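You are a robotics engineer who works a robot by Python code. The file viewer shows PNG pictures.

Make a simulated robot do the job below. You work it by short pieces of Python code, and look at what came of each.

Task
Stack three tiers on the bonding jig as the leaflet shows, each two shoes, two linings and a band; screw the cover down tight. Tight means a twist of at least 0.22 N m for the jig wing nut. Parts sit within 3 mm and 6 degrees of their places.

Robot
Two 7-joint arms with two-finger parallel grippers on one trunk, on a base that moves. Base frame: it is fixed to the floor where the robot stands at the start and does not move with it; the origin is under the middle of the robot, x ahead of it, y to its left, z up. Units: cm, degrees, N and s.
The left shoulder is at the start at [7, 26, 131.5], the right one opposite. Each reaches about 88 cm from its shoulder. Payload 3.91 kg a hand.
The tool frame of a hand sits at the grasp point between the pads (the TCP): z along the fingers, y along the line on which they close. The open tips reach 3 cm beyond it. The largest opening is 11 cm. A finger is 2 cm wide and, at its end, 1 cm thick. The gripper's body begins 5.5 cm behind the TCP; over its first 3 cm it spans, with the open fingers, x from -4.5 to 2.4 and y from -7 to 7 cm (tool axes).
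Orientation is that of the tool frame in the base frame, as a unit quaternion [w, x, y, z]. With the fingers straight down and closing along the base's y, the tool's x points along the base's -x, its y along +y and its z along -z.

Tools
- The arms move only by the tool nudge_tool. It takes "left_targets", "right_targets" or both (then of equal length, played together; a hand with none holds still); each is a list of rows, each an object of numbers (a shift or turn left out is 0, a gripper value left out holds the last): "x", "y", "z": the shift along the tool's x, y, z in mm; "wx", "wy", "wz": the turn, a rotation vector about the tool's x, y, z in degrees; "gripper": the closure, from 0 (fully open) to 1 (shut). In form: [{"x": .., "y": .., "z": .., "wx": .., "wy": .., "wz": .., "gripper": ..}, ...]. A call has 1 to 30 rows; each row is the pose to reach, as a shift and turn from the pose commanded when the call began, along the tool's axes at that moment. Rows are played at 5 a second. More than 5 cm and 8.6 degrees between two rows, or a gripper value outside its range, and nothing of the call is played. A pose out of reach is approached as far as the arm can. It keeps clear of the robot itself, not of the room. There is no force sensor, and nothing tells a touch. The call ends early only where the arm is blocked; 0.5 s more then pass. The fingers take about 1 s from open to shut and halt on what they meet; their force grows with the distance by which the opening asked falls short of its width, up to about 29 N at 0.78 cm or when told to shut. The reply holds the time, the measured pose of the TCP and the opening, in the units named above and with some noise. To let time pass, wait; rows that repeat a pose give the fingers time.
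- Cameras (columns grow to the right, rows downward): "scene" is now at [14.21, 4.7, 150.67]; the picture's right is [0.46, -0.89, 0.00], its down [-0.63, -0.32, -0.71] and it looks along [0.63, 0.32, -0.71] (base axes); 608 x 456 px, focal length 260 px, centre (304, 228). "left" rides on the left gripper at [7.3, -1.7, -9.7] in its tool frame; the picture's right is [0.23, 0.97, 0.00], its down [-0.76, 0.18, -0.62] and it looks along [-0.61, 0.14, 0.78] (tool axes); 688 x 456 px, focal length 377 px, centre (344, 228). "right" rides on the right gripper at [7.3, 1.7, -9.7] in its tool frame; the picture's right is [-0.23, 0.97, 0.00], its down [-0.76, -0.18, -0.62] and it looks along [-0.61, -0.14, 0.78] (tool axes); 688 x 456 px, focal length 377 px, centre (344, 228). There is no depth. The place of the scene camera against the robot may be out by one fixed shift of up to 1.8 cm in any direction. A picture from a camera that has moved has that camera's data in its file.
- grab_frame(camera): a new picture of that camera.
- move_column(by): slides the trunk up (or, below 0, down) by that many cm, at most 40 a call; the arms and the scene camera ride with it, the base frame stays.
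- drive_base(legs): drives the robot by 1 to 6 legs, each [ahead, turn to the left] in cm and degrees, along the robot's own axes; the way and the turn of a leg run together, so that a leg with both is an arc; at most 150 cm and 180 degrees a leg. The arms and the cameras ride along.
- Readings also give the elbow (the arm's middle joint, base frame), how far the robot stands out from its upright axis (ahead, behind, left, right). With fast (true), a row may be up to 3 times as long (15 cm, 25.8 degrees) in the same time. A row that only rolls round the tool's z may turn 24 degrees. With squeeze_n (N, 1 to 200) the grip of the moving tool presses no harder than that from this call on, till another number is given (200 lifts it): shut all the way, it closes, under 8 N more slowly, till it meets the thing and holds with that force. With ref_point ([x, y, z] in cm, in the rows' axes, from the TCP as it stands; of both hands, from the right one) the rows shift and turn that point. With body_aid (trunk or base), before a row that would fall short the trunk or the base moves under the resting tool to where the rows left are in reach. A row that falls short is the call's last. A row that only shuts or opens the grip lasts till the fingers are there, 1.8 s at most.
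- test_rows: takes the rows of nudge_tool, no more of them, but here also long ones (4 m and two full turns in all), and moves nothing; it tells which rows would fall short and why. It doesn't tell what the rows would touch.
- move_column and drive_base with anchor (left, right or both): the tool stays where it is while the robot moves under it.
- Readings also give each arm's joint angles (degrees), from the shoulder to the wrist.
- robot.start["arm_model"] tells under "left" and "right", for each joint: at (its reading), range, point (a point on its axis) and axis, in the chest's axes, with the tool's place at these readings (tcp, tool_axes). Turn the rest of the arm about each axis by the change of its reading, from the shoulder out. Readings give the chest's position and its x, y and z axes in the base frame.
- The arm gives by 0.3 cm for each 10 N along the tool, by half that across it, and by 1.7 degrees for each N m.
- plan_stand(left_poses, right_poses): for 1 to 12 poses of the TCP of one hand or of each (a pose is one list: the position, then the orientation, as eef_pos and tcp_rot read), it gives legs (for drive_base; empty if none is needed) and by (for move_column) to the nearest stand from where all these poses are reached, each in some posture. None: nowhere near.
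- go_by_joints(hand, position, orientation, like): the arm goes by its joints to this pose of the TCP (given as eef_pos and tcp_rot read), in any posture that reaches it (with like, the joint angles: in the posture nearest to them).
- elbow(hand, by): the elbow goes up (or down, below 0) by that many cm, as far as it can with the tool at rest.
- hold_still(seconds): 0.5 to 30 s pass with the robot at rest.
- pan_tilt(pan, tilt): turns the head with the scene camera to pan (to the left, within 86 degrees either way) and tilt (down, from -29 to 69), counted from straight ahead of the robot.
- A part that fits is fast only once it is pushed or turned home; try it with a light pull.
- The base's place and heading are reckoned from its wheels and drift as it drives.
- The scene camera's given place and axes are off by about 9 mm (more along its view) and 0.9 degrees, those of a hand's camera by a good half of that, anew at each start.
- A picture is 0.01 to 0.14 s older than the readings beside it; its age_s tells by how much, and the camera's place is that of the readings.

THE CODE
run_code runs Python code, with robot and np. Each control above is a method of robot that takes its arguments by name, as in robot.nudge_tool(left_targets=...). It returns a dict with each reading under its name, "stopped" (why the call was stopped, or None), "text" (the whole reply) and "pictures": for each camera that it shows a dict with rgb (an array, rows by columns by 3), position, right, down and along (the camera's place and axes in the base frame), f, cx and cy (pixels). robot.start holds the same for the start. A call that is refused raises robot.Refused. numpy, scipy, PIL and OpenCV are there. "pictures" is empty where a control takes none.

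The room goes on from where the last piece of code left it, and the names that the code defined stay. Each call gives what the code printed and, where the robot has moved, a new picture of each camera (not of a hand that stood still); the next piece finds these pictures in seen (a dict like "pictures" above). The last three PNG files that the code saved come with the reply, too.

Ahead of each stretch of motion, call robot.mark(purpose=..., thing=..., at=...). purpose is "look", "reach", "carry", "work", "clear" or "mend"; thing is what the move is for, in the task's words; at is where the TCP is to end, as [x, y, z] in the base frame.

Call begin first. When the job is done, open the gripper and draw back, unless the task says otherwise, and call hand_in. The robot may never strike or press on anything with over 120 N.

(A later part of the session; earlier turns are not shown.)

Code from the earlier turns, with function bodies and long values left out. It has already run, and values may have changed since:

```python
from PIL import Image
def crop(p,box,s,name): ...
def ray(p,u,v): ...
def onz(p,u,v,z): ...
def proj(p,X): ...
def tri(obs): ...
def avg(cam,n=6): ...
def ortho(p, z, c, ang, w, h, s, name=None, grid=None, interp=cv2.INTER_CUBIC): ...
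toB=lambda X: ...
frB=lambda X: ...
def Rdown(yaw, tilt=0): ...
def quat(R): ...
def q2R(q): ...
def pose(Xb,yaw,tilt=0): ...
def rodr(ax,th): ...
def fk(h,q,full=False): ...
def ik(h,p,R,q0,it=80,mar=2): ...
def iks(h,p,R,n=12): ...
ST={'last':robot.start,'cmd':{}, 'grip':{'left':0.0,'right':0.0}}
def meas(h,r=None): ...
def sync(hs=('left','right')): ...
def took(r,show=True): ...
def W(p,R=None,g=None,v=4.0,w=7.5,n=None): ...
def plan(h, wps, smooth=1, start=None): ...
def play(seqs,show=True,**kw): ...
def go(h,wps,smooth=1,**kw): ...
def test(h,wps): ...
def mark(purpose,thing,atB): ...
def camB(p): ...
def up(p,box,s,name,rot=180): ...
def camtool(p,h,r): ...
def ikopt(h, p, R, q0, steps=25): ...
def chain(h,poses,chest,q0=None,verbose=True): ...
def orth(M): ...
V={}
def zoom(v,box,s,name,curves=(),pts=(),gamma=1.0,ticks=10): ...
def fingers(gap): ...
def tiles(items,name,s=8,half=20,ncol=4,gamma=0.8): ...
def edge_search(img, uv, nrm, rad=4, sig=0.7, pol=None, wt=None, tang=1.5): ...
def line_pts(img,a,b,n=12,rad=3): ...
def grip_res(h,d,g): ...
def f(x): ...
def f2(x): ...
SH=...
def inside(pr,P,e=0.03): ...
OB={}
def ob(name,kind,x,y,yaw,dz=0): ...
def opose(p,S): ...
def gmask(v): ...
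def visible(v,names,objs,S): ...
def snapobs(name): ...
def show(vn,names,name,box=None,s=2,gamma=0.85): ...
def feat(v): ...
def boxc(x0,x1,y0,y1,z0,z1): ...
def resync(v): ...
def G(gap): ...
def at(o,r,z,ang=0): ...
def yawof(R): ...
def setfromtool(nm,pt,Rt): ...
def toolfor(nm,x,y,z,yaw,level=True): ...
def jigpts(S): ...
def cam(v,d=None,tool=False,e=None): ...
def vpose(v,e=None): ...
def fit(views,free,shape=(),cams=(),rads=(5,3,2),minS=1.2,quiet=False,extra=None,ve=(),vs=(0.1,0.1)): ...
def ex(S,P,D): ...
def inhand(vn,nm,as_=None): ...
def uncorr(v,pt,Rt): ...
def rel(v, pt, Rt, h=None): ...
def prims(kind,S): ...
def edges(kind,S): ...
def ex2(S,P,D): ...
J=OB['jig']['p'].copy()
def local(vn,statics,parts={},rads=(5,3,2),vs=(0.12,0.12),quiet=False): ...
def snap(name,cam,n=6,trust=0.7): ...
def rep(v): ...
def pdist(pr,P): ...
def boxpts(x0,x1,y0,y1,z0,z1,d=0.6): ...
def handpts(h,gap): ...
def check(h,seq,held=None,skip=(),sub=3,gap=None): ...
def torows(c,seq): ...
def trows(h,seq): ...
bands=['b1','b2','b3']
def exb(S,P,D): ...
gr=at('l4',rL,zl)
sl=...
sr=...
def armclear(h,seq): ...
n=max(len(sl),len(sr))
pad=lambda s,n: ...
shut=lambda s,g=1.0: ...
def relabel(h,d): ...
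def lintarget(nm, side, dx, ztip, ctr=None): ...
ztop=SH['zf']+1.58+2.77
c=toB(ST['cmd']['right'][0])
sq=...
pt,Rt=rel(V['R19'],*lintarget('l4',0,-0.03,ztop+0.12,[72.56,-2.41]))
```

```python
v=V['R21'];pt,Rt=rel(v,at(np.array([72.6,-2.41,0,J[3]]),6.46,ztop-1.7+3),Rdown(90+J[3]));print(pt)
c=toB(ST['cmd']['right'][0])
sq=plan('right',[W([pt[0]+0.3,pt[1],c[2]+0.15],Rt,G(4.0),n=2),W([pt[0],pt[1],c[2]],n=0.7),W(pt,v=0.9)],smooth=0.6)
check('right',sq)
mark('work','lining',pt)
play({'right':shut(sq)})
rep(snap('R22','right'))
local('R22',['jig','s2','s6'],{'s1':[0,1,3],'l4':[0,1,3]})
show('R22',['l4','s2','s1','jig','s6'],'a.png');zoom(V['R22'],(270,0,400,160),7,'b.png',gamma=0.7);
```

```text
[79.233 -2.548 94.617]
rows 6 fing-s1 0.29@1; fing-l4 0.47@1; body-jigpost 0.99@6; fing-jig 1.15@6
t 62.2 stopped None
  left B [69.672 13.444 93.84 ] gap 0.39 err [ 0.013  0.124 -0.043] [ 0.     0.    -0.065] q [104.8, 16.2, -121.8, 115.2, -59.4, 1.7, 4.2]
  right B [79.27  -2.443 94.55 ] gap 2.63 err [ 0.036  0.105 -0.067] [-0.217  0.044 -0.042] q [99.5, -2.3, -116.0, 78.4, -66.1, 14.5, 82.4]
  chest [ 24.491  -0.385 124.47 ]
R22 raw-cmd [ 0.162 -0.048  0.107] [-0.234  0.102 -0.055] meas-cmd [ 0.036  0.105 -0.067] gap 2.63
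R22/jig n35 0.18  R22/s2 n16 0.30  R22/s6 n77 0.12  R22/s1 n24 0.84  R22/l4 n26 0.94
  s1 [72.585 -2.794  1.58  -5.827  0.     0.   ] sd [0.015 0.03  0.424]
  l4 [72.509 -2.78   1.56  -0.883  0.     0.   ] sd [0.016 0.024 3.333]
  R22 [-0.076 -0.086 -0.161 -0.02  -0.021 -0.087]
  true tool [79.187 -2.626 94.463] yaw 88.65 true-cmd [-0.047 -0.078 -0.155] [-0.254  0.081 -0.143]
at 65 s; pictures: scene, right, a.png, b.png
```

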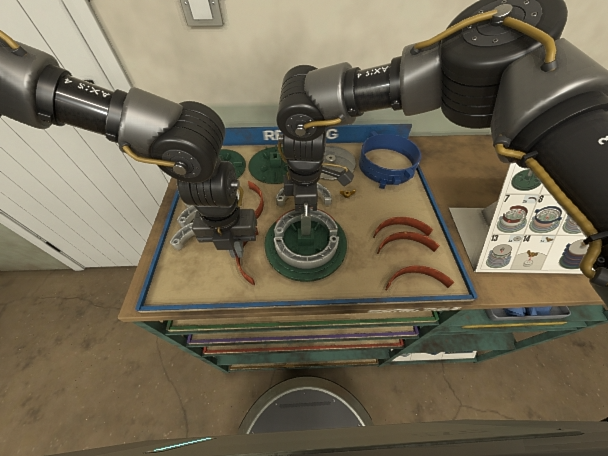

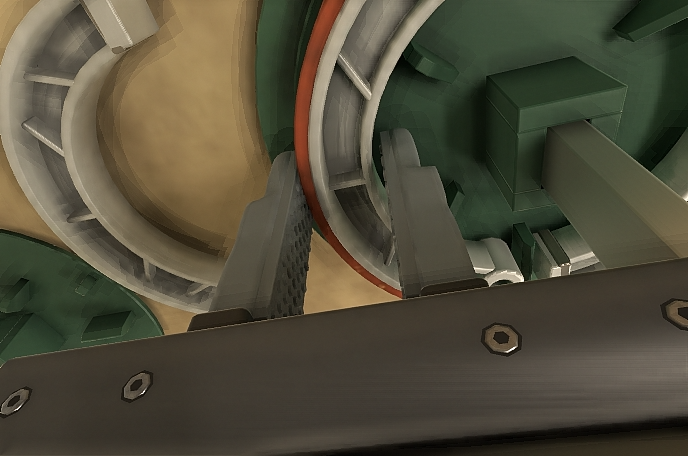

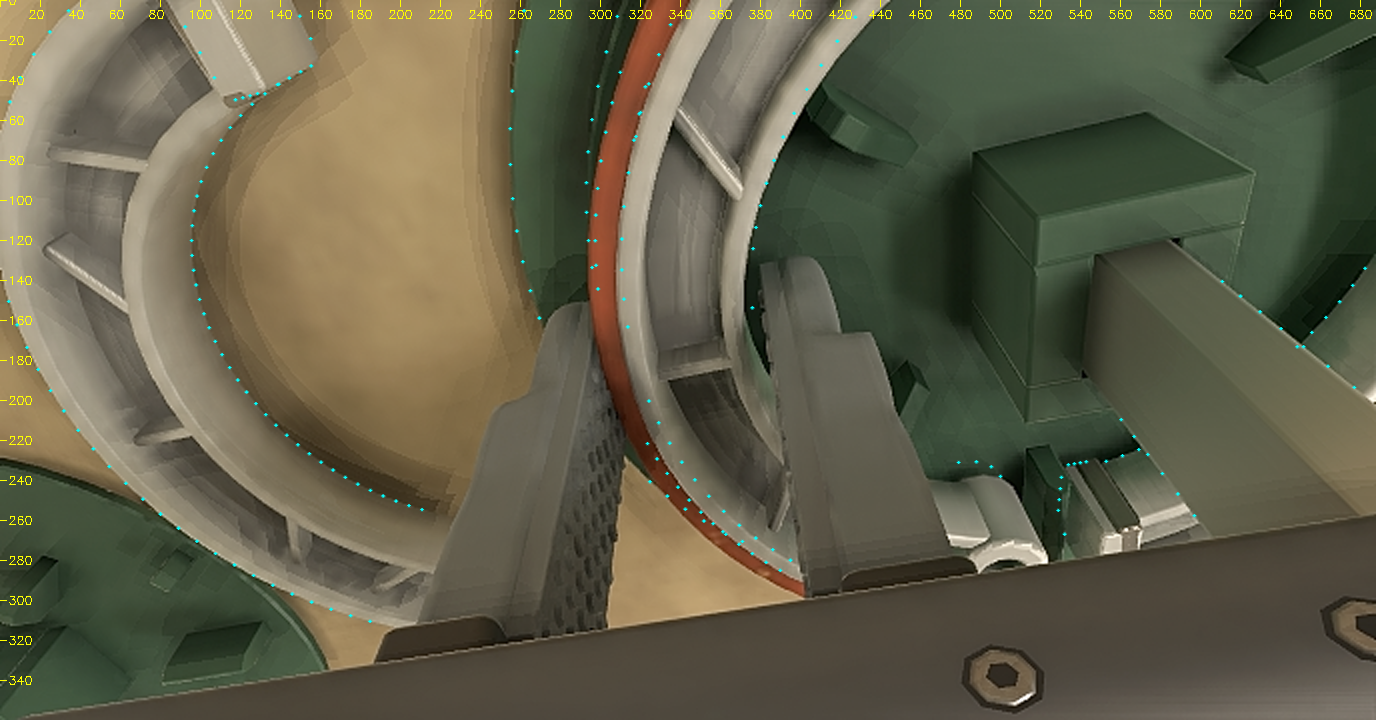

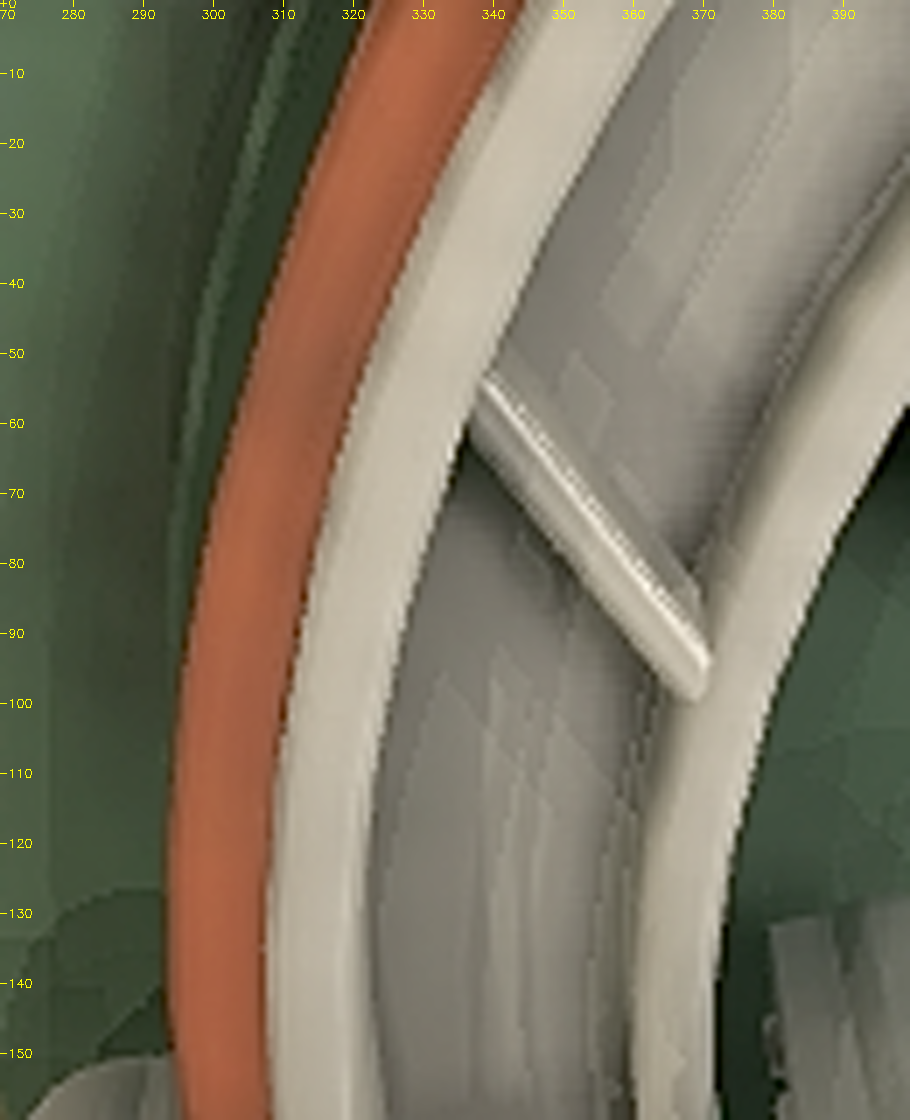

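```python
rep(snap('R23','right'));snap('S23','scene')
for vn in ('R22','R23'):
    OB['s1']['p']=np.array([72.7,-2.45,1.8,-1.4,2.5,0]);OB['l4']['p']=np.array([72.68,-2.45,1.8,-1.4,2.5,0])
    local(vn,['jig','s2','s6'],{'s1':[0,1,2,3,4,5],'l4':[0,1,2,4]},rads=(7,4,2))
show('R23',['l4','s2','s1','jig','s6'],'a.png')
a=zoom(V['S21'],(265,195,345,260),9,None,gamma=0.7);b=zoom(V['S23'],(265,195,345,260),9,None,gamma=0.7);Image.fromarray(np.hstack([a,b])).save('b.png')
```

```text
R23 raw-cmd [ 0.162 -0.048  0.107] [-0.236  0.103 -0.056] meas-cmd [ 0.036  0.105 -0.067] gap 2.63
R22/jig n32 0.16  R22/s2 n16 0.30  R22/s6 n77 0.12  R22/s1 n38 0.11  R22/l4 n31 0.20
  s1 [72.772 -2.46   1.61  -1.241  0.051  0.125] sd [0.019 0.043 0.066 0.432 0.334 0.458]
  l4 [72.723 -2.469  1.603 -1.4   -0.671  0.   ] sd [0.05  0.092 0.147 0.568]
  R22 [-0.076 -0.086 -0.161 -0.024 -0.02  -0.084]
  true tool [79.187 -2.625 94.463] yaw 88.65 true-cmd [-0.047 -0.078 -0.155] [-0.258  0.082 -0.14 ]
R23/jig n32 0.15  R23/s2 n15 0.19  R23/s6 n77 0.12  R23/s1 n28 0.10  R23/l4 n30 0.13
  s1 [72.771 -2.453  1.599 -1.236  0.08   0.192] sd [0.02  0.048 0.072 0.431 0.347 0.55 ]
  l4 [72.707 -2.497  1.648 -1.4   -0.786  0.   ] sd [0.048 0.084 0.135 0.502]
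  R23 [-0.075 -0.086 -0.161 -0.023 -0.021 -0.09 ]
  true tool [79.188 -2.626 94.462] yaw 88.64 true-cmd [-0.045 -0.078 -0.156] [-0.259  0.082 -0.146]
at 72 s; pictures: a.png, b.png
```

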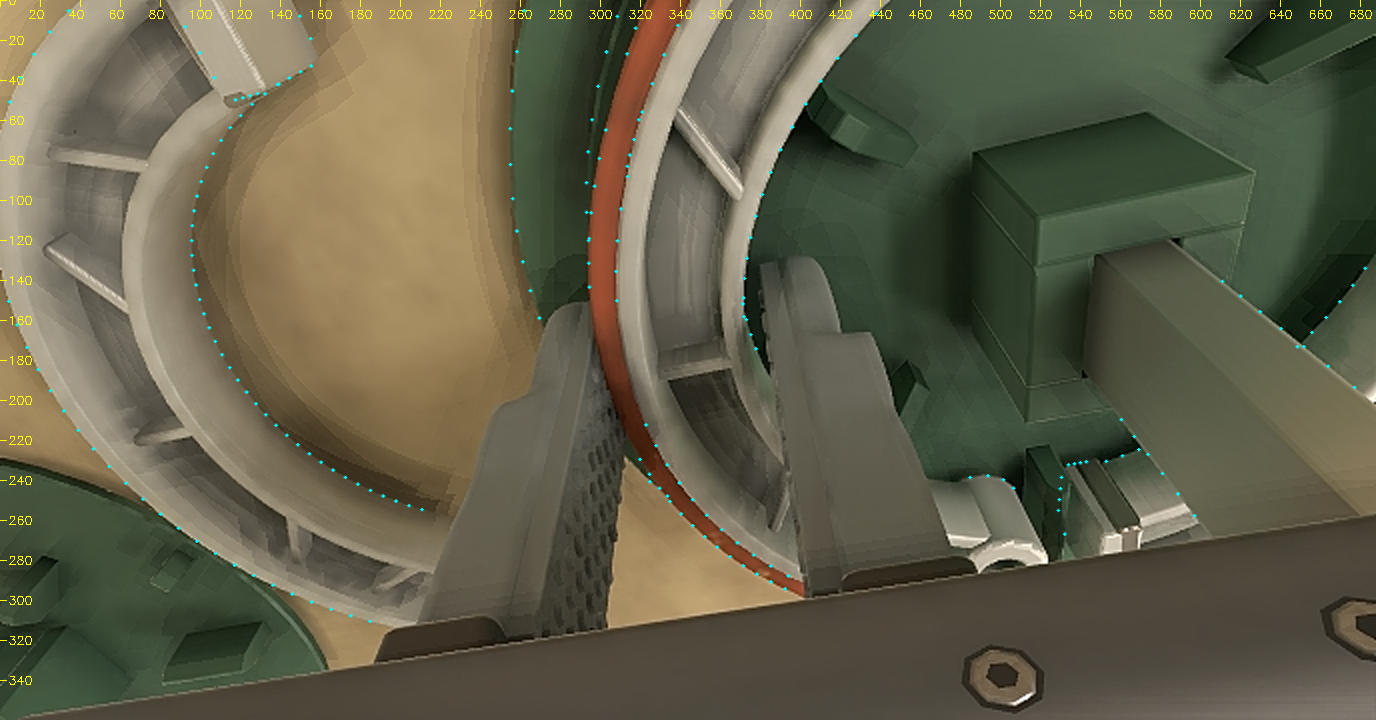

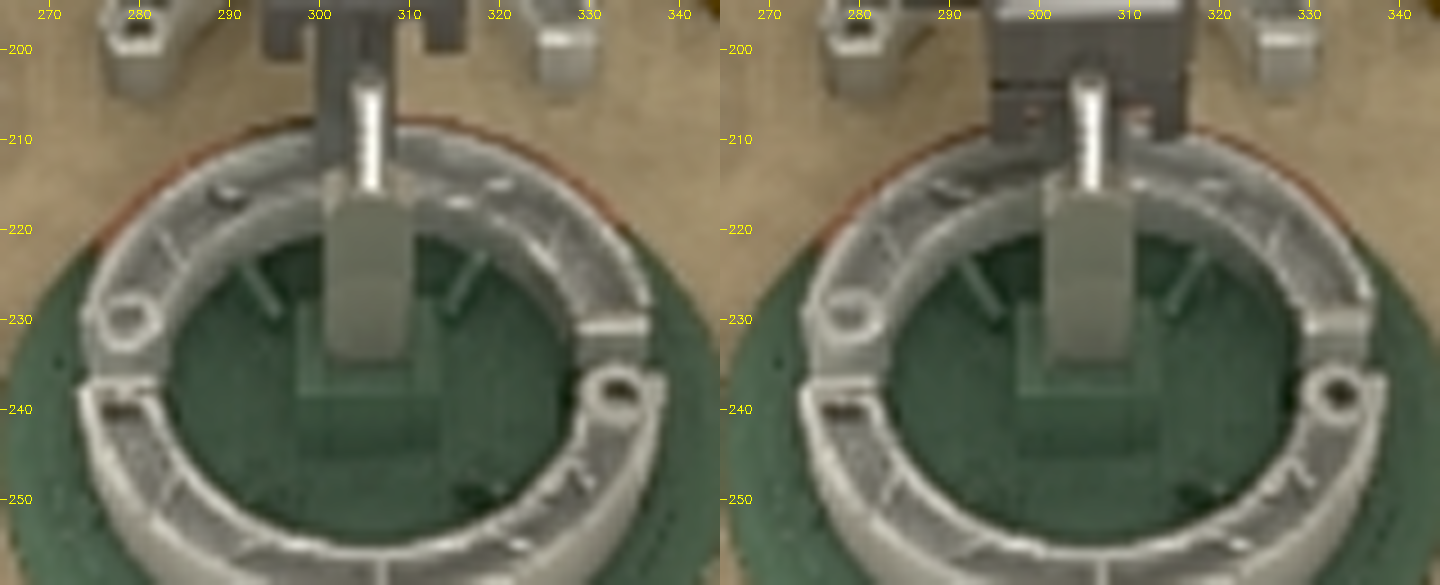

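```python
c=toB(ST['cmd']['right'][0])
go('right',[W(c+[-0.22,0.06,0],None,n=1),W(None,n=1)],smooth=0)
mark('clear','lining',c+[0,0,5])
go('right',[W(None,None,G(3.8),n=1)],smooth=0)
rep(snap('R24','right'))
OB['s1']['p']=np.array([72.62,-2.42,1.58,-1.3,0,0]);OB['l4']['p']=np.array([72.58,-2.42,1.56,-1.3,0,0])
local('R24',['jig','s2','s6'],{'s1':[0,1,3],'l4':[0,1]},rads=(4,3,2))
show('R24',['l4','s2','s1','jig','s6'],'a.png');
```

```text
t 75.0 stopped None
  left B [69.69  13.436 93.83 ] gap 0.39 err [ 0.031  0.116 -0.053] [ 0.     0.    -0.065] q [104.8, 16.2, -121.8, 115.2, -59.4, 1.7, 4.2]
  right B [78.98  -2.478 94.44 ] gap 2.63 err [-0.033  0.009 -0.177] [-0.156 -0.053 -0.042] q [99.6, -2.1, -115.7, 79.1, -66.2, 14.2, 82.9]
  chest [ 24.527  -0.401 124.46 ]
t 75.9 stopped None
  left B [69.681 13.44  93.84 ] gap 0.39 err [ 0.022  0.12  -0.043] [ 0.     0.    -0.065] q [104.8, 16.2, -121.8, 115.2, -59.4, 1.7, 4.2]
  right B [78.909 -2.491 94.56 ] gap 3.74 err [-0.104 -0.003 -0.057] [-0.156 -0.053 -0.042] q [99.5, -2.1, -115.7, 79.2, -66.2, 14.1, 83.0]
  chest [ 24.496  -0.398 124.47 ]
R24 raw-cmd [ 0.004 -0.162  0.088] [-0.325  0.03   0.106] meas-cmd [-0.104 -0.003 -0.057] gap 3.74
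R24/jig n34 0.22  R24/s2 n16 0.11  R24/s6 n72 0.12  R24/s1 n48 0.08  R24/l4 n34 0.20
  s1 [72.545 -2.448  1.58  -1.407  0.     0.   ] sd [0.009 0.013 3.333]
  l4 [72.505 -2.437  1.56  -1.3    0.     0.   ] sd [0.011 0.017]
  R24 [-0.096 -0.088 -0.139  0.049 -0.002 -0.167]
  true tool [78.902 -2.6   94.483] yaw 88.73 true-cmd [-0.111 -0.113 -0.134] [-0.276  0.028 -0.061]
at 76 s; pictures: scene, right, a.png
```

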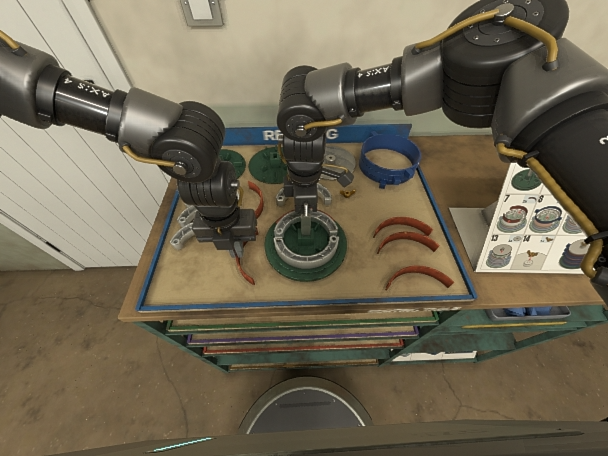

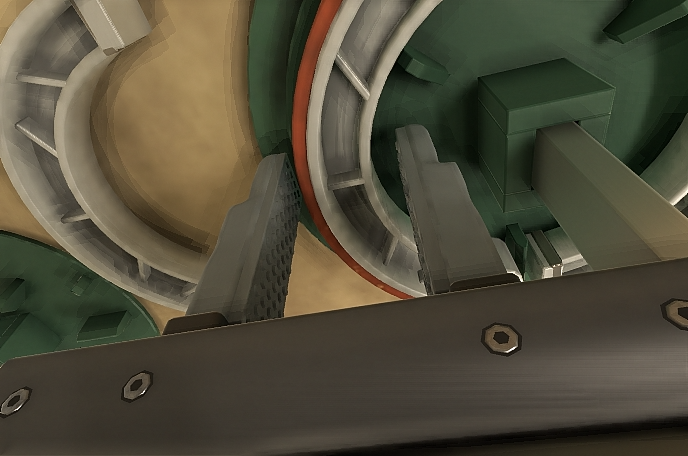

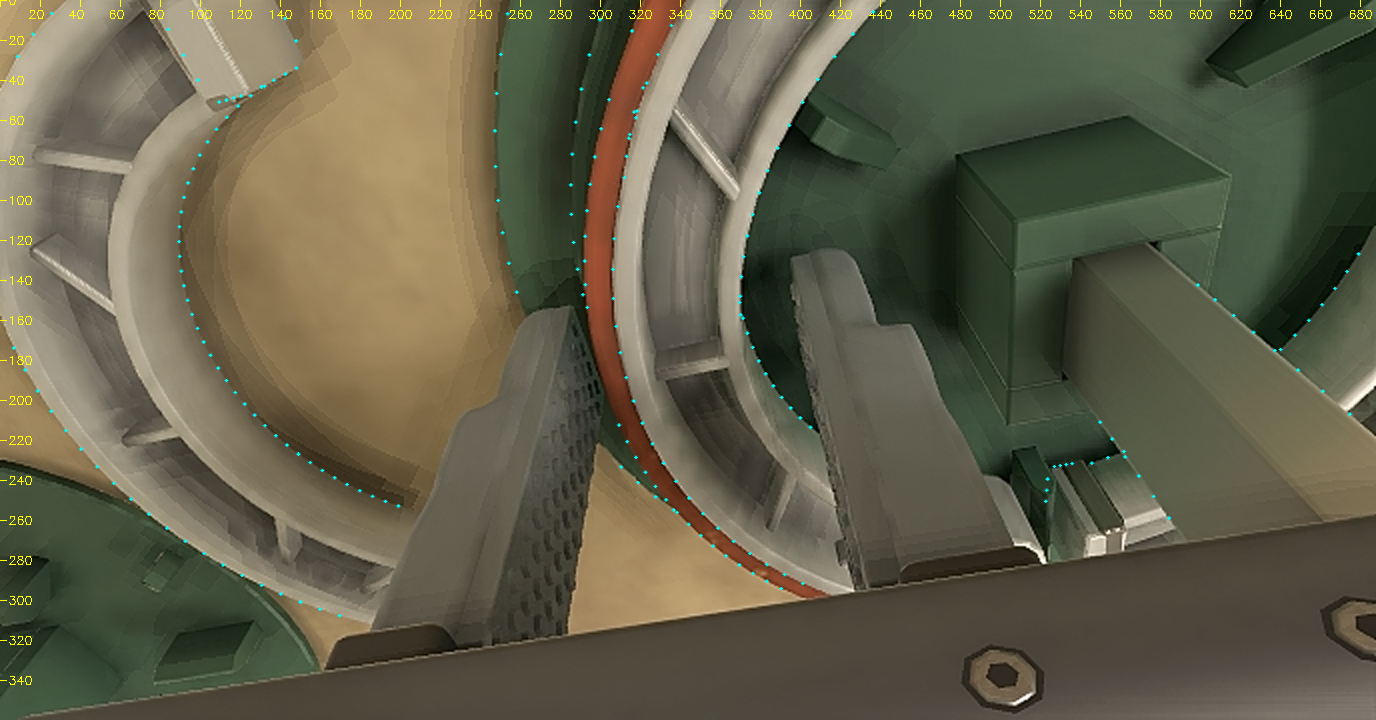

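```python
cS=cam(V['S21']);d=ray(cS,520.5,130.5);print(cS['position']+d*(-40.2-cS['position'][1])/d[1])
relabel('right',[-0.08,-0.08,-0.12])
ctr=[72.55,-2.43]
pt,Rt=lintarget('l5',180,0.5,ztop+0.5,ctr);print(pt,yawof(Rt))
c=toB(ST['cmd']['left'][0])
sl=plan('left',[W(c+[0,0,2],None,v=1),W(c+[-0.5,0,5.2],None,v=1.5),W([64,7,99.3],Rdown(-115),w=7.5),W([63.5,pt[1]+0.3,99.3],Rt,v=3),W(pt,Rt,v=1),W(None,n=1)],smooth=2)
check('left',sl,'l5');trows('left',sl)
gb=at('b1',9.47,SH['zf']+2*SH['bH']+0.15+3,90);yb=OB['b1']['p'][3]-90;print(gb,yb)
c=toB(ST['cmd']['right'][0])
sr=plan('right',[W(c+[0,0,5],None,v=2),W([84,-14,101.5],Rdown(65),G(3.2)),W(gb+[-0.3,0,5],Rdown(yb),v=3),W(gb+[0,0,2.6],v=1.2),W(None,n=0.5)],smooth=2)
check('right',sr);trows('right',sr);armclear('right',sr);armclear('right',plan('right',[W(gb,Rdown(yb))]))
```

```text
[ 77.122 -40.2   114.962]
[64.464 -2.091 96.766] -91.9591753223877
rows 22 held-floor 0.13@1; held-s2 0.30@22; fing-s2 0.53@22; held-s3 1.28@1; held-jig 1.38@21
every row is in reach
[ 90.428 -31.627  95.61 ] 18.63997961110725
rows 17 fing-l4 0.50@2; body-jigpost 0.69@2; fing-s1 0.83@2; fing-b1 1.01@17; fing-jig 1.21@1
every row is in reach
arm axis to leaflet 13.0 q [ 103.   20. -127.   58.  -68.   27.  111.] margin 16
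arm axis to leaflet 11.2 q [ 100.   20. -126.   57.  -66.   25.  111.] margin 18
at 76 s; pictures: scene
```

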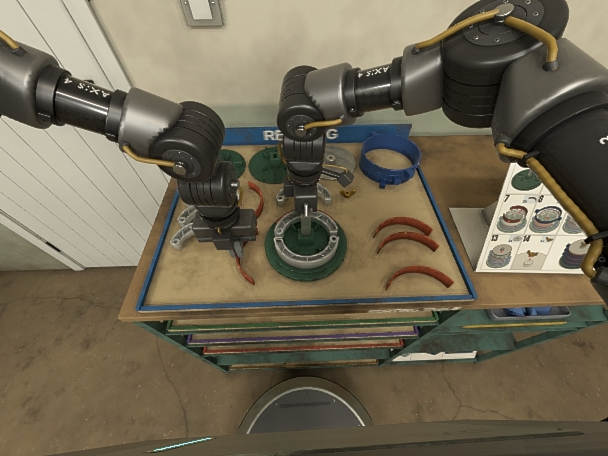

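```python
mark('carry','lining',pt+[0.45,0,-0.4])
play({'left':sl,'right':sr})
rep(snap('L25','left'));rep(snap('R25','right'));setfromtool('l5',*vpose(V['L25']))
local('L25',['jig','s1','s2']);setfromtool('l5',*vpose(V['L25']));print(OB['l5']['p'])
local('R25',bands)
show('L25',['l5','l4','s2','s1','jig'],'a.png');show('R25',bands,'b.png');
```

```text
t 80.4 stopped None
  left B [64.494 -2.093 96.73 ] gap 0.42 err [ 0.031 -0.002 -0.036] [-0.042  0.025 -0.438] q [104.3, -4.7, -109.7, 109.5, -65.5, 6.8, 111.1]
  right B [ 90.381 -31.625  98.3  ] gap 3.24 err [-0.047  0.002  0.09 ] [ 0.114 -0.005 -0.08 ] q [101.7, 20.5, -123.6, 56.9, -70.6, 25.1, 108.5]
  chest [ 24.617  -0.298 124.33 ]
L25 raw-cmd [ 0.033 -0.025 -0.273] [-0.131  0.022 -0.312] meas-cmd [ 0.031 -0.002 -0.036] gap 0.42
R25 raw-cmd [ 0.117 -0.024  0.267] [ 0.191 -0.031 -0.028] meas-cmd [-0.047  0.002  0.09 ] gap 3.24
L25/jig n42 0.36  L25/s1 n70 0.32  L25/s2 n46 0.13
  L25 [-0.029 -0.002 -0.026  0.062  0.029 -0.009]
  true tool [64.444 -2.097 96.693] yaw -92.28 true-cmd [-0.019 -0.006 -0.073] [-0.069  0.051 -0.321]
[ 72.024  -2.472   2.853 178.32   -0.069   0.051]
R25/b1 n51 0.24  R25/b2 n34 0.50  R25/b3 n35 0.45
  R25 [-0.111  0.029  0.001 -0.004  0.021  0.018]
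  true tool [ 90.327 -31.602  98.264] yaw 18.63 true-cmd [-0.101  0.026  0.054] [ 0.187 -0.011 -0.011]
at 80 s; pictures: scene, right, left, a.png, b.png
```

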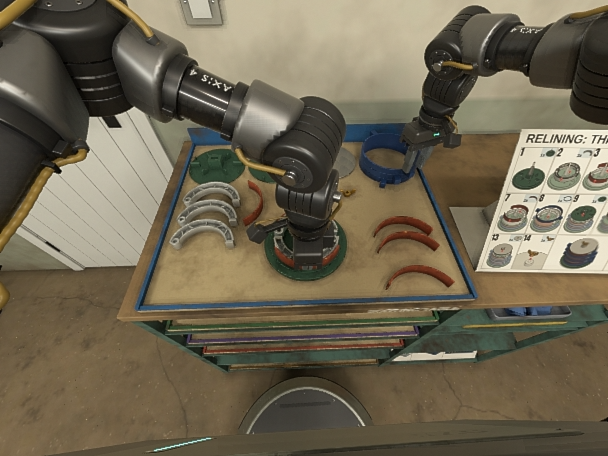

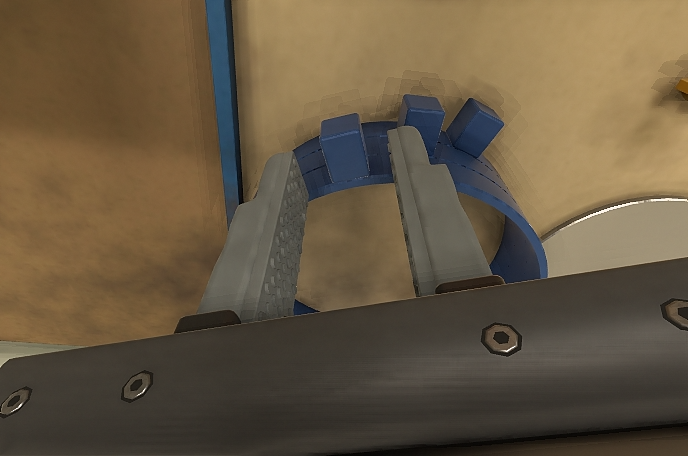

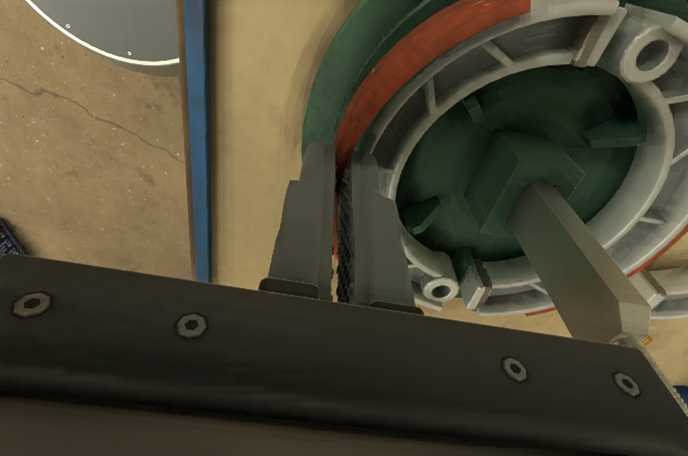

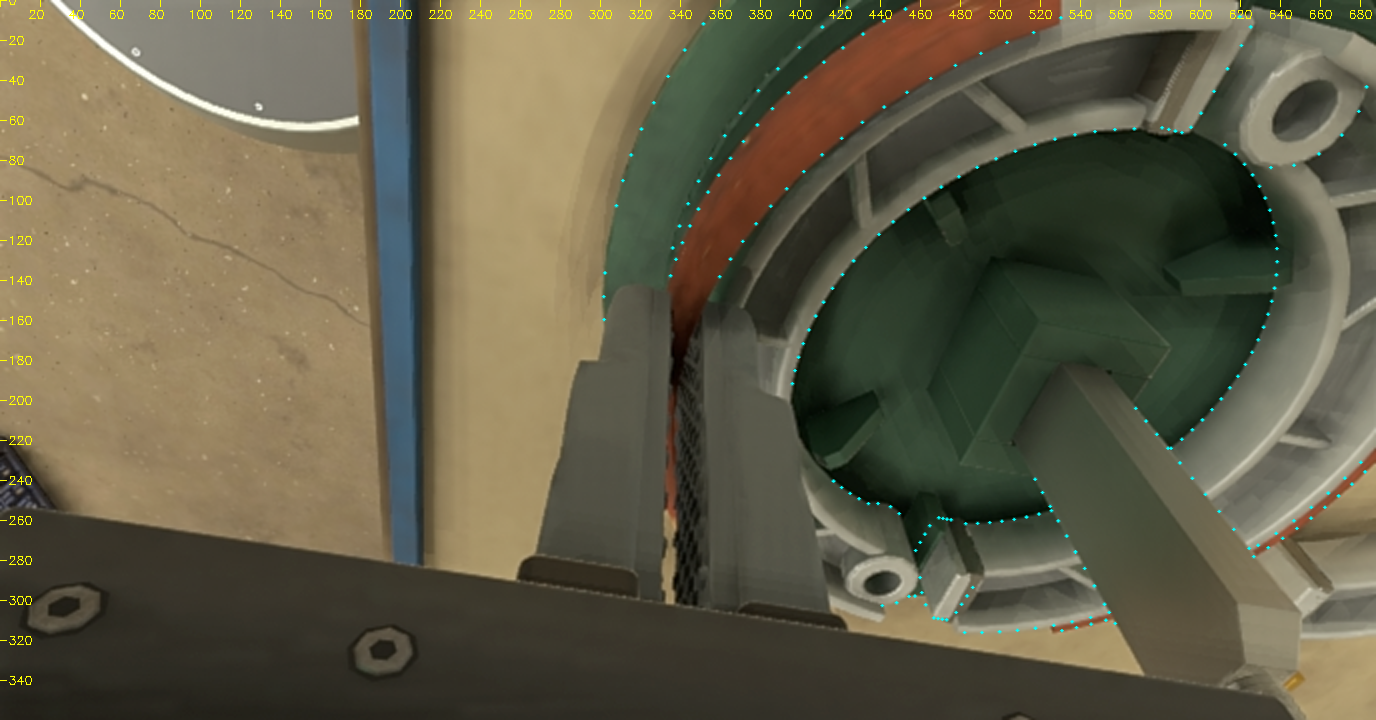

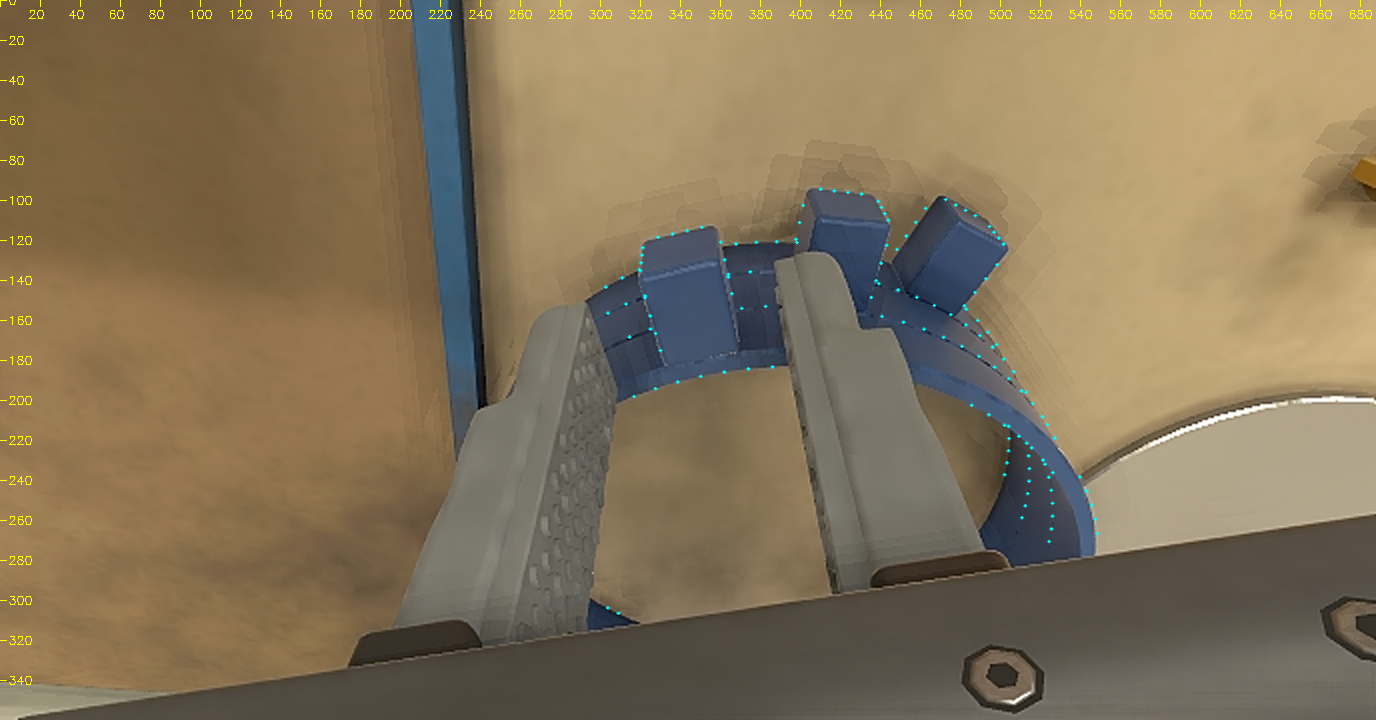

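```python
local('L25',['jig'],{'s1':[0,1,3],'s2':[0,1,3],'l4':[0,1,3]},rads=(3,2))
s2=OB['s2']['p']
pt,Rt=rel(V['L25'],*lintarget('l5',180,-0.06,ztop+0.1,s2));print(pt,yawof(Rt))
go('left',[W(pt+[-0.25,0,0.05],Rt,n=1),W(pt,Rt,n=1.5),W(None,n=0.5)],smooth=0)
rep(snap('L26','left',2))
mark('clear','lining',pt)
go('left',[W(None,None,G(1.0),n=1),W(None,n=1)],smooth=0)
rep(snap('L27','left'))
OB['l5']['p']=np.array([s2[0],s2[1],1.56,J[3]+180,0,0])
local('L27',['jig'],{'s1':[0,1,3],'s2':[0,1,3],'l4':[0,1,3],'l5':[0,1,3]},rads=(4,3,2))
show('L27',['l5','l4','s2','s1','jig'],'a.png',(260,0,688,350),3.4);
```

```text
L25/jig n42 0.35  L25/s1 n70 0.24  L25/s2 n46 0.12  L25/l4 n13 0.34
  s1 [72.567 -2.468  1.58  -0.99   0.     0.   ] sd [0.03  0.02  0.228]
  s2 [ 72.529  -2.459   1.58  178.591   0.      0.   ] sd [0.018 0.018 0.228]
  l4 [72.628 -2.103  1.56  -1.337  0.     0.   ] sd [0.057 0.068 3.333]
  L25 [-0.036  0.    -0.022  0.011 -0.019  0.001]
  true tool [64.437 -2.095 96.697] yaw -92.27 true-cmd [-0.027 -0.004 -0.069] [-0.12   0.002 -0.31 ]
[65.029 -2.13  96.434] -91.64850245726623
t 81.2 stopped None
  left B [64.796 -2.129 96.48 ] gap 0.39 err [-0.233  0.001  0.046] [ 0.094  0.052 -0.177] q [104.1, -4.9, -110.1, 108.1, -65.7, 7.2, 110.4]
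  right B [ 90.348 -31.6    98.33 ] gap 3.24 err [-0.079  0.028  0.12 ] [ 0.114 -0.005 -0.08 ] q [101.7, 20.5, -123.6, 56.9, -70.6, 25.1, 108.5]
  chest [ 24.575  -0.269 124.34 ]
L26 raw-cmd [-0.065  0.012 -0.036] [ 0.094  0.    -0.179] meas-cmd [-0.233  0.001  0.046] gap 0.39
t 82.2 stopped None
  left B [64.945 -2.064 96.54 ] gap 0.94 err [-0.084  0.066  0.106] [ 0.19   0.113 -0.177] q [104.0, -4.8, -110.1, 107.9, -65.7, 7.3, 110.3]
  right B [ 90.352 -31.591  98.32 ] gap 3.24 err [-0.075  0.037  0.11 ] [ 0.229 -0.011  0.069] q [101.7, 20.5, -123.6, 56.9, -70.6, 25.1, 108.5]
  chest [ 24.579  -0.26  124.33 ]
L27 raw-cmd [-0.041  0.117  0.053] [ 0.145  0.181 -0.174] meas-cmd [-0.084  0.066  0.106] gap 0.94
L27/jig n46 0.50  L27/s1 n65 0.25  L27/s2 n40 0.14  L27/l4 n13 0.63  L27/l5 n53 0.18
  s1 [72.503 -2.436  1.58  -0.919  0.     0.   ] sd [0.027 0.017 0.207]
  s2 [ 72.6    -2.391   1.58  179.129   0.      0.   ] sd [0.015 0.015 0.228]
  l4 [72.529 -2.072  1.56  -1.548  0.     0.   ] sd [0.052 0.068 3.333]
  l5 [ 72.344  -2.367   1.56  178.656   0.      0.   ] sd [0.013 0.018 3.333]
  L27 [-0.063  0.048  0.008 -0.053 -0.102  0.012]
  true tool [64.948 -2.055 96.466] yaw -91.81 true-cmd [-0.081  0.075  0.032] [ 0.092  0.08  -0.161]
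at 82 s; pictures: scene, left, a.png
```

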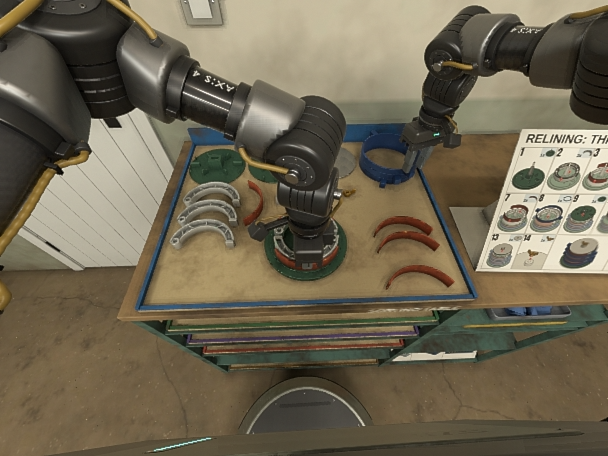

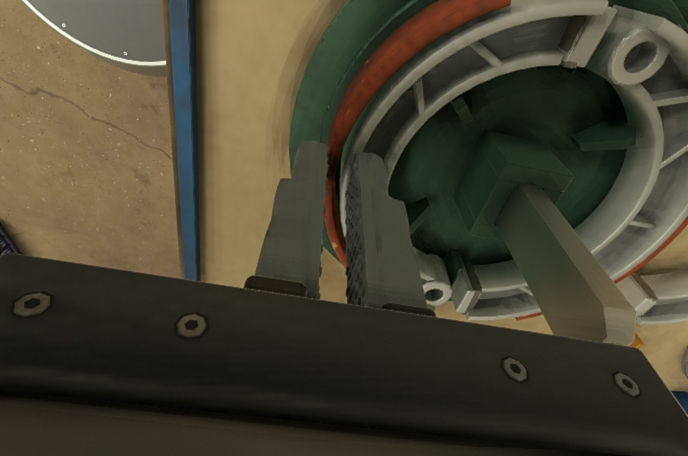

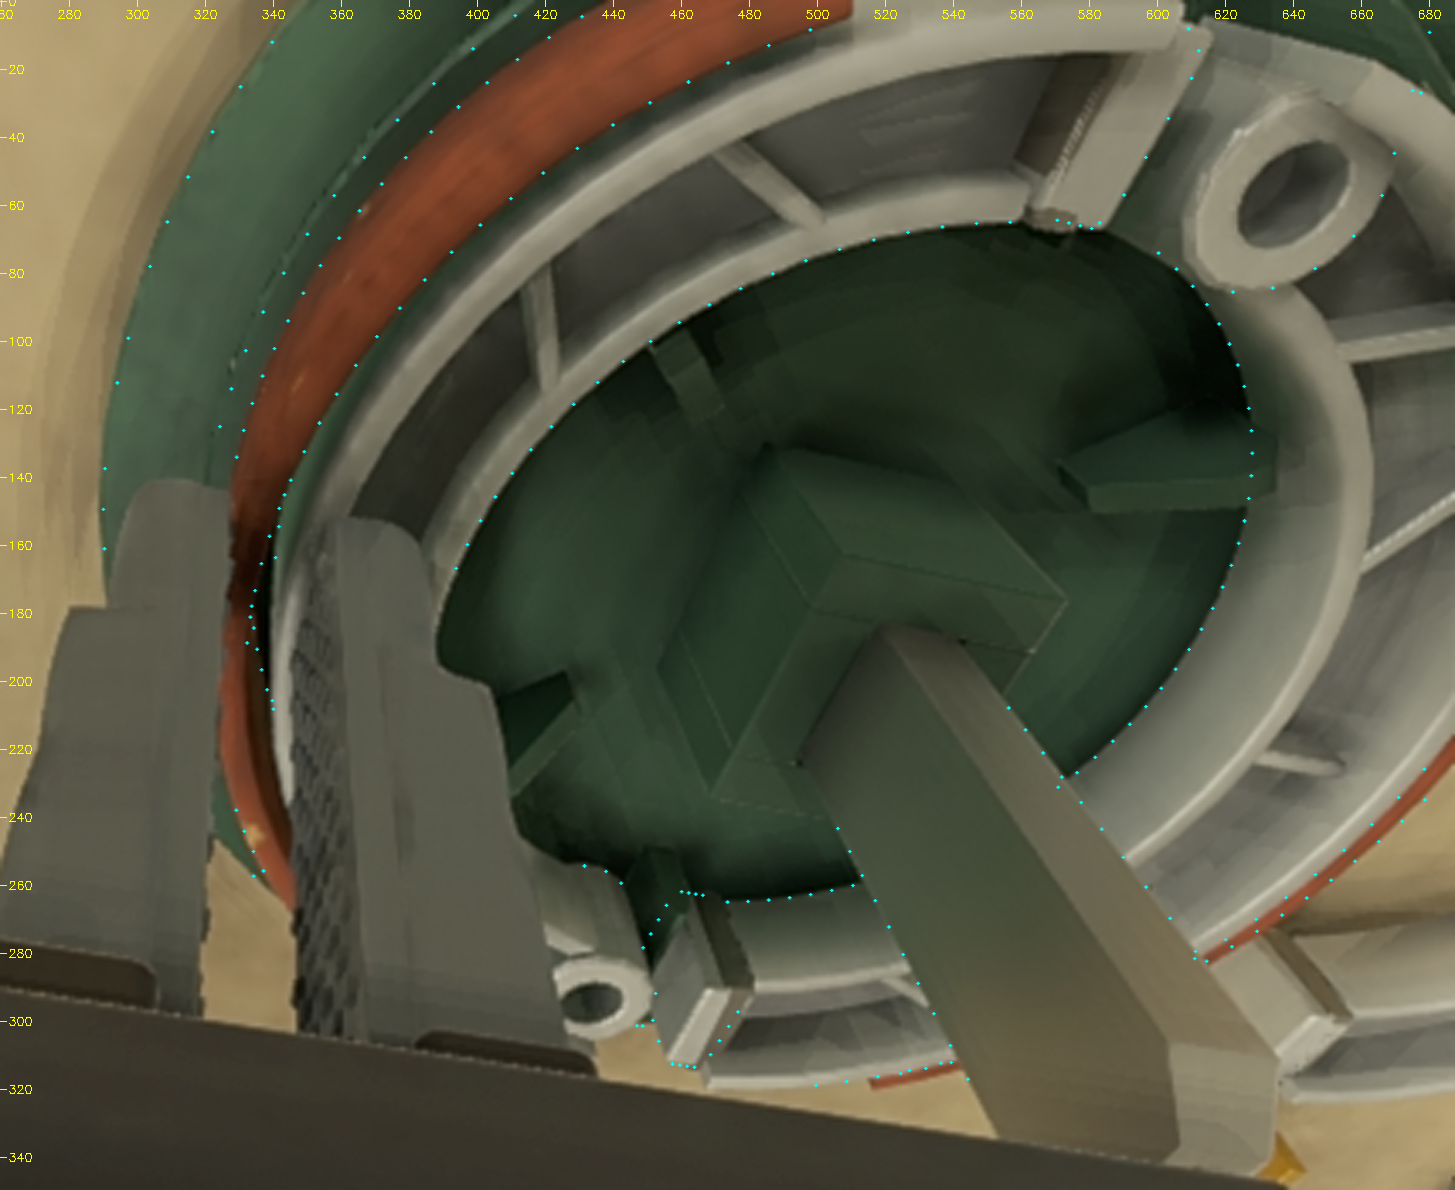

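```python
OB['l4']['p']=np.array([72.505,-2.44,1.56,-1.3,0,0]);OB['s1']['p'][:2]=[72.545,-2.45]
v=V['L27'];pt,Rt=rel(v,at(np.array([72.58,-2.41,0,J[3]+180]),6.43,ztop-1.7+3),Rdown(-90+J[3]));print(pt)
c=toB(ST['cmd']['left'][0])
sq=plan('left',[W([pt[0]-0.3,pt[1],c[2]+0.15],Rt,G(4.1),n=2),W([pt[0]-0.1,pt[1],c[2]],n=0.7),W(pt,v=0.9)],smooth=0.6)
check('left',sq)
mark('work','lining',pt)
play({'left':shut(sq)},show=False);print(ST['last']['left_finger_gap'])
mark('clear','lining',pt+[0,0,5])
go('left',[W(None,None,G(3.8),n=1)],smooth=0)
rep(snap('L28','left'))
OB['l5']['p']=np.array([72.6,-2.41,1.56,J[3]+180,0,0])
local('L28',['jig'],{'s1':[0,1,3],'s2':[0,1,3],'l5':[0,1]},rads=(4,3,2))
show('L28',['l5','l4','s2','s1','jig'],'a.png',(260,0,688,350),3.4);
```

```text
[66.233 -2.333 94.533]
rows 6 fing-s2 0.26@1; fing-l5 0.31@1; body-jigpost 0.64@6; fing-jig 1.06@6
2.64
t 89.8 stopped None
  left B [66.253 -2.176 94.53 ] gap 3.76 err [ 0.02   0.157 -0.003] [ 0.409  0.009 -0.213] q [102.2, -5.4, -112.8, 104.7, -64.1, 6.0, 107.9]
  right B [ 90.402 -31.602  98.29 ] gap 3.24 err [-0.026  0.026  0.08 ] [ 0.229 -0.011  0.069] q [101.7, 20.5, -123.6, 56.9, -70.6, 25.1, 108.5]
  chest [ 24.638  -0.275 124.33 ]
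L28 raw-cmd [ 0.098  0.185 -0.004] [ 0.255  0.062 -0.215] meas-cmd [ 0.02   0.157 -0.003] gap 3.76
L28/jig n39 0.27  L28/s1 n37 0.17  L28/s2 n54 0.18  L28/l5 n56 0.20
  s1 [72.518 -2.477  1.58  -0.997  0.     0.   ] sd [0.036 0.017 0.272]
  s2 [ 72.653  -2.427   1.58  179.393   0.      0.   ] sd [0.011 0.015 0.237]
  l5 [ 72.692  -2.429   1.56  178.64    0.      0.   ] sd [0.01  0.016]
  L28 [ 0.01   0.052 -0.113 -0.094  0.048  0.007]
  true tool [66.261 -2.229 94.42 ] yaw -91.41 true-cmd [ 0.028  0.104 -0.114] [ 0.161  0.11  -0.207]
at 90 s; pictures: scene, left, a.png
```

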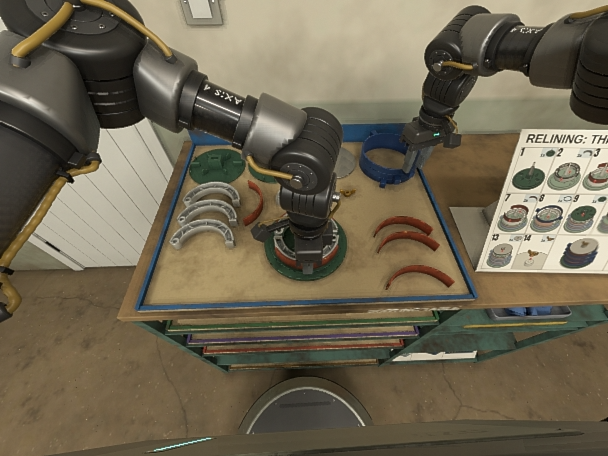

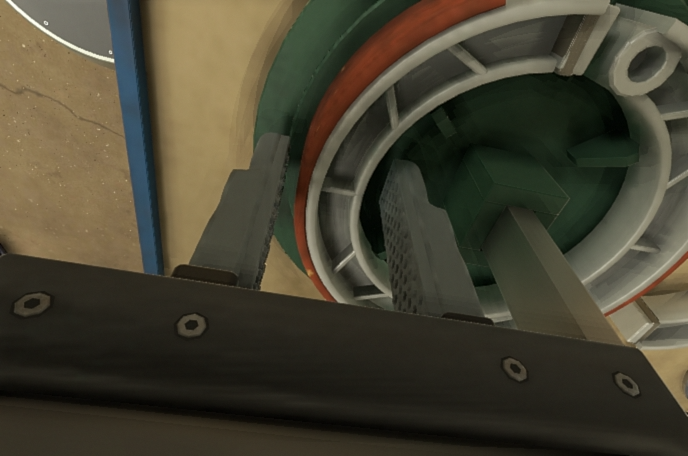

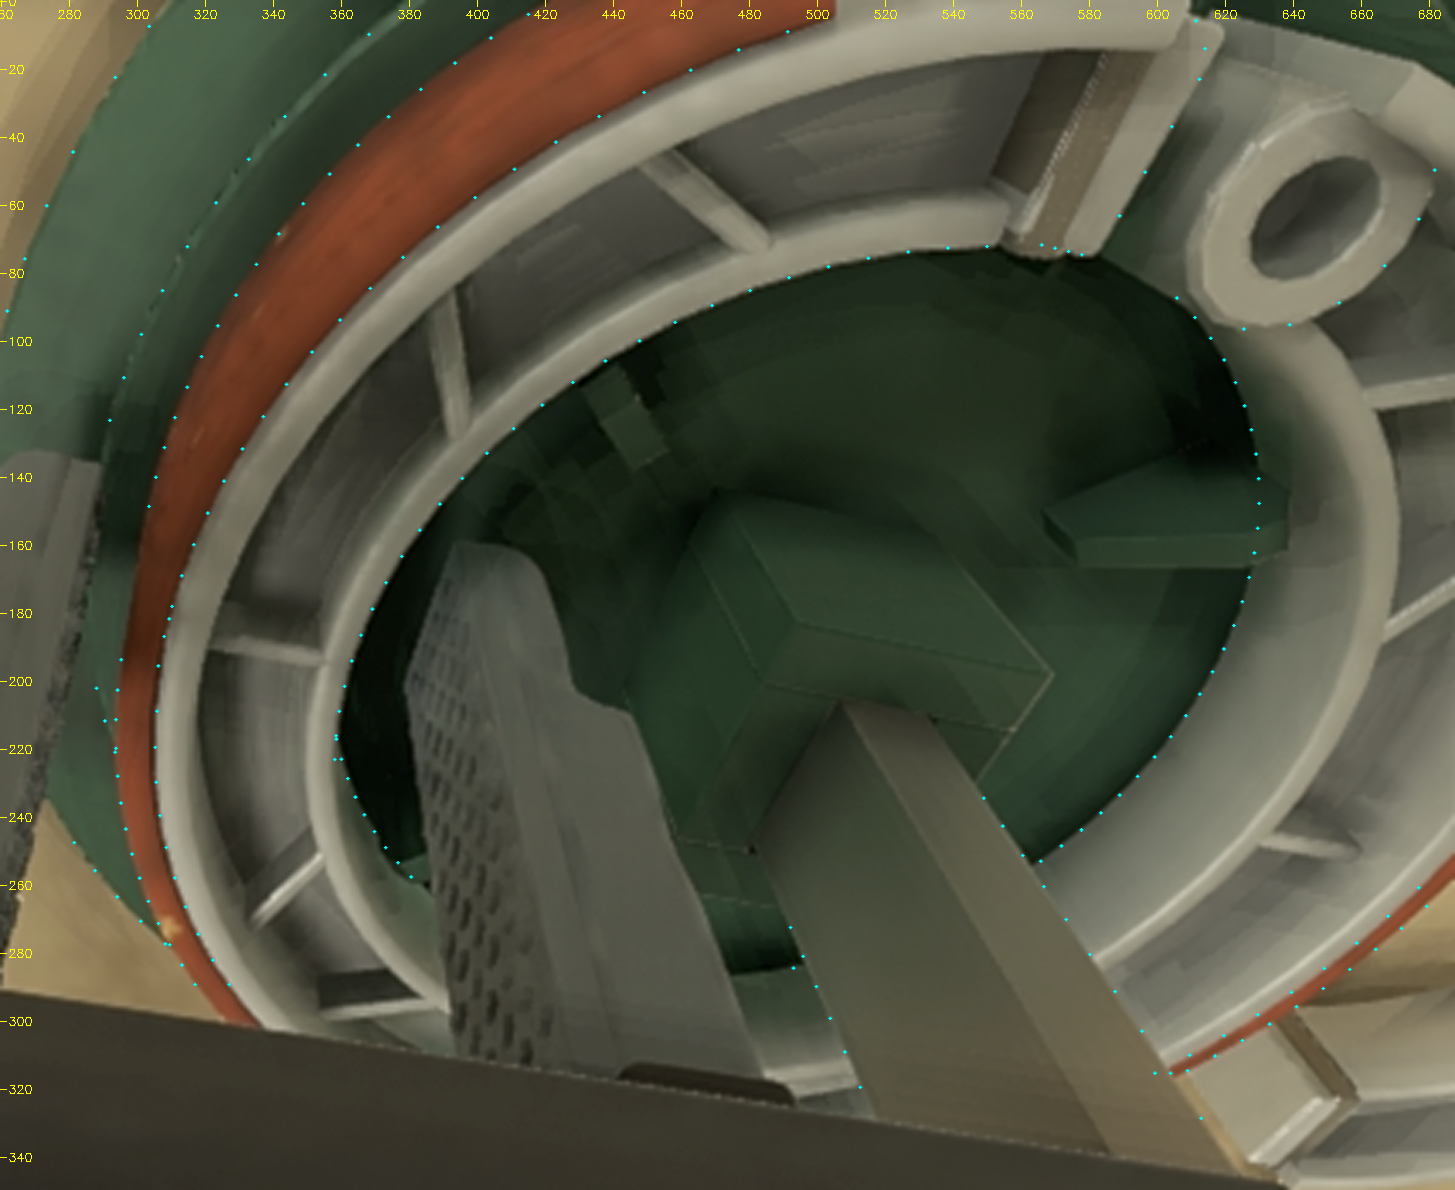

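```python
c=toB(ST['cmd']['left'][0])
sl=plan('left',[W(c+[-0.2,0,5.5],None,v=2),W([67,7,102],None,v=3),W([73,13.5,104],Rdown(-91.4),G(7),v=3)],smooth=2)
check('left',sl)
pt,Rt=rel(V['R25'],gb,Rdown(yb))
sr=plan('right',[W(pt,Rt,v=0.8),W(None,n=0.5)],smooth=1)
check('right',sr)
mark('reach','band',pt)
n=len(sl);play({'left':sl,'right':pad(sr,n-3)+[(sr[-1][0],sr[-1][1],1.0)]*3})
rep(snap('R29','right'));rep(snap('L29','left'))
local('R29',['b2','b3'],{'b1':[0,1,3]});inhand('R29','b1')
local('L29',['jig','s1','s2','l5','l6'])
show('R29',bands,'a.png');show('L29',['jig','s1','s2','l4','l5','l6'],'b.png');
```

```text
rows 11 fing-l5 0.53@1; body-jigpost 0.65@1; fing-s2 0.76@2; fing-jig 1.25@1
rows 5 fing-b2 0.09@5; fing-b1 0.18@5
t 92.3 stopped None
  left B [ 72.822  13.465 104.1  ] gap 6.99 err [-0.178 -0.035  0.1  ] [-0.036 -0.158 -0.266] q [113.9, 18.8, -113.6, 111.1, -67.5, 15.6, 89.5]
  right B [ 90.602 -31.472  95.69 ] gap 1.57 err [0.074 0.181 0.134] [-0.036  0.114 -0.09 ] q [98.6, 19.6, -123.9, 54.7, -68.8, 24.1, 108.2]
  chest [ 24.493  -0.134 124.49 ]
R29 raw-cmd [0.125 0.04  0.436] [-0.051  0.032 -0.121] meas-cmd [0.074 0.181 0.134] gap 1.57
L29 raw-cmd [ 0.041 -0.091  0.001] [-0.062 -0.13  -0.303] meas-cmd [-0.178 -0.035  0.1  ] gap 6.99
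R29/b2 n30 0.42  R29/b3 n34 0.43  R29/b1 n36 0.19
  b1 [ 99.394 -28.567   3.545 108.681   0.      0.   ] sd [0.015 0.021 2.094]
  R29 [-0.02   0.092  0.071  0.004  0.014  0.013]
  true tool [ 90.539 -31.528  95.712] yaw 18.54 true-cmd [0.01  0.125 0.157] [-0.047  0.046 -0.108]
in hand b1 [-9.344  0.002  3.231]
L29/jig n74 0.24  L29/s1 n47 0.30  L29/s2 n49 0.15  L29/l5 n25 0.24  L29/l6 n96 0.09
  L29 [-0.103 -0.191  0.106  0.004 -0.034  0.031]
  true tool [ 72.877  13.29  104.122] yaw -91.67 true-cmd [-0.123 -0.21   0.122] [-0.057 -0.163 -0.272]
at 92 s; pictures: scene, right, left, a.png, b.png
```

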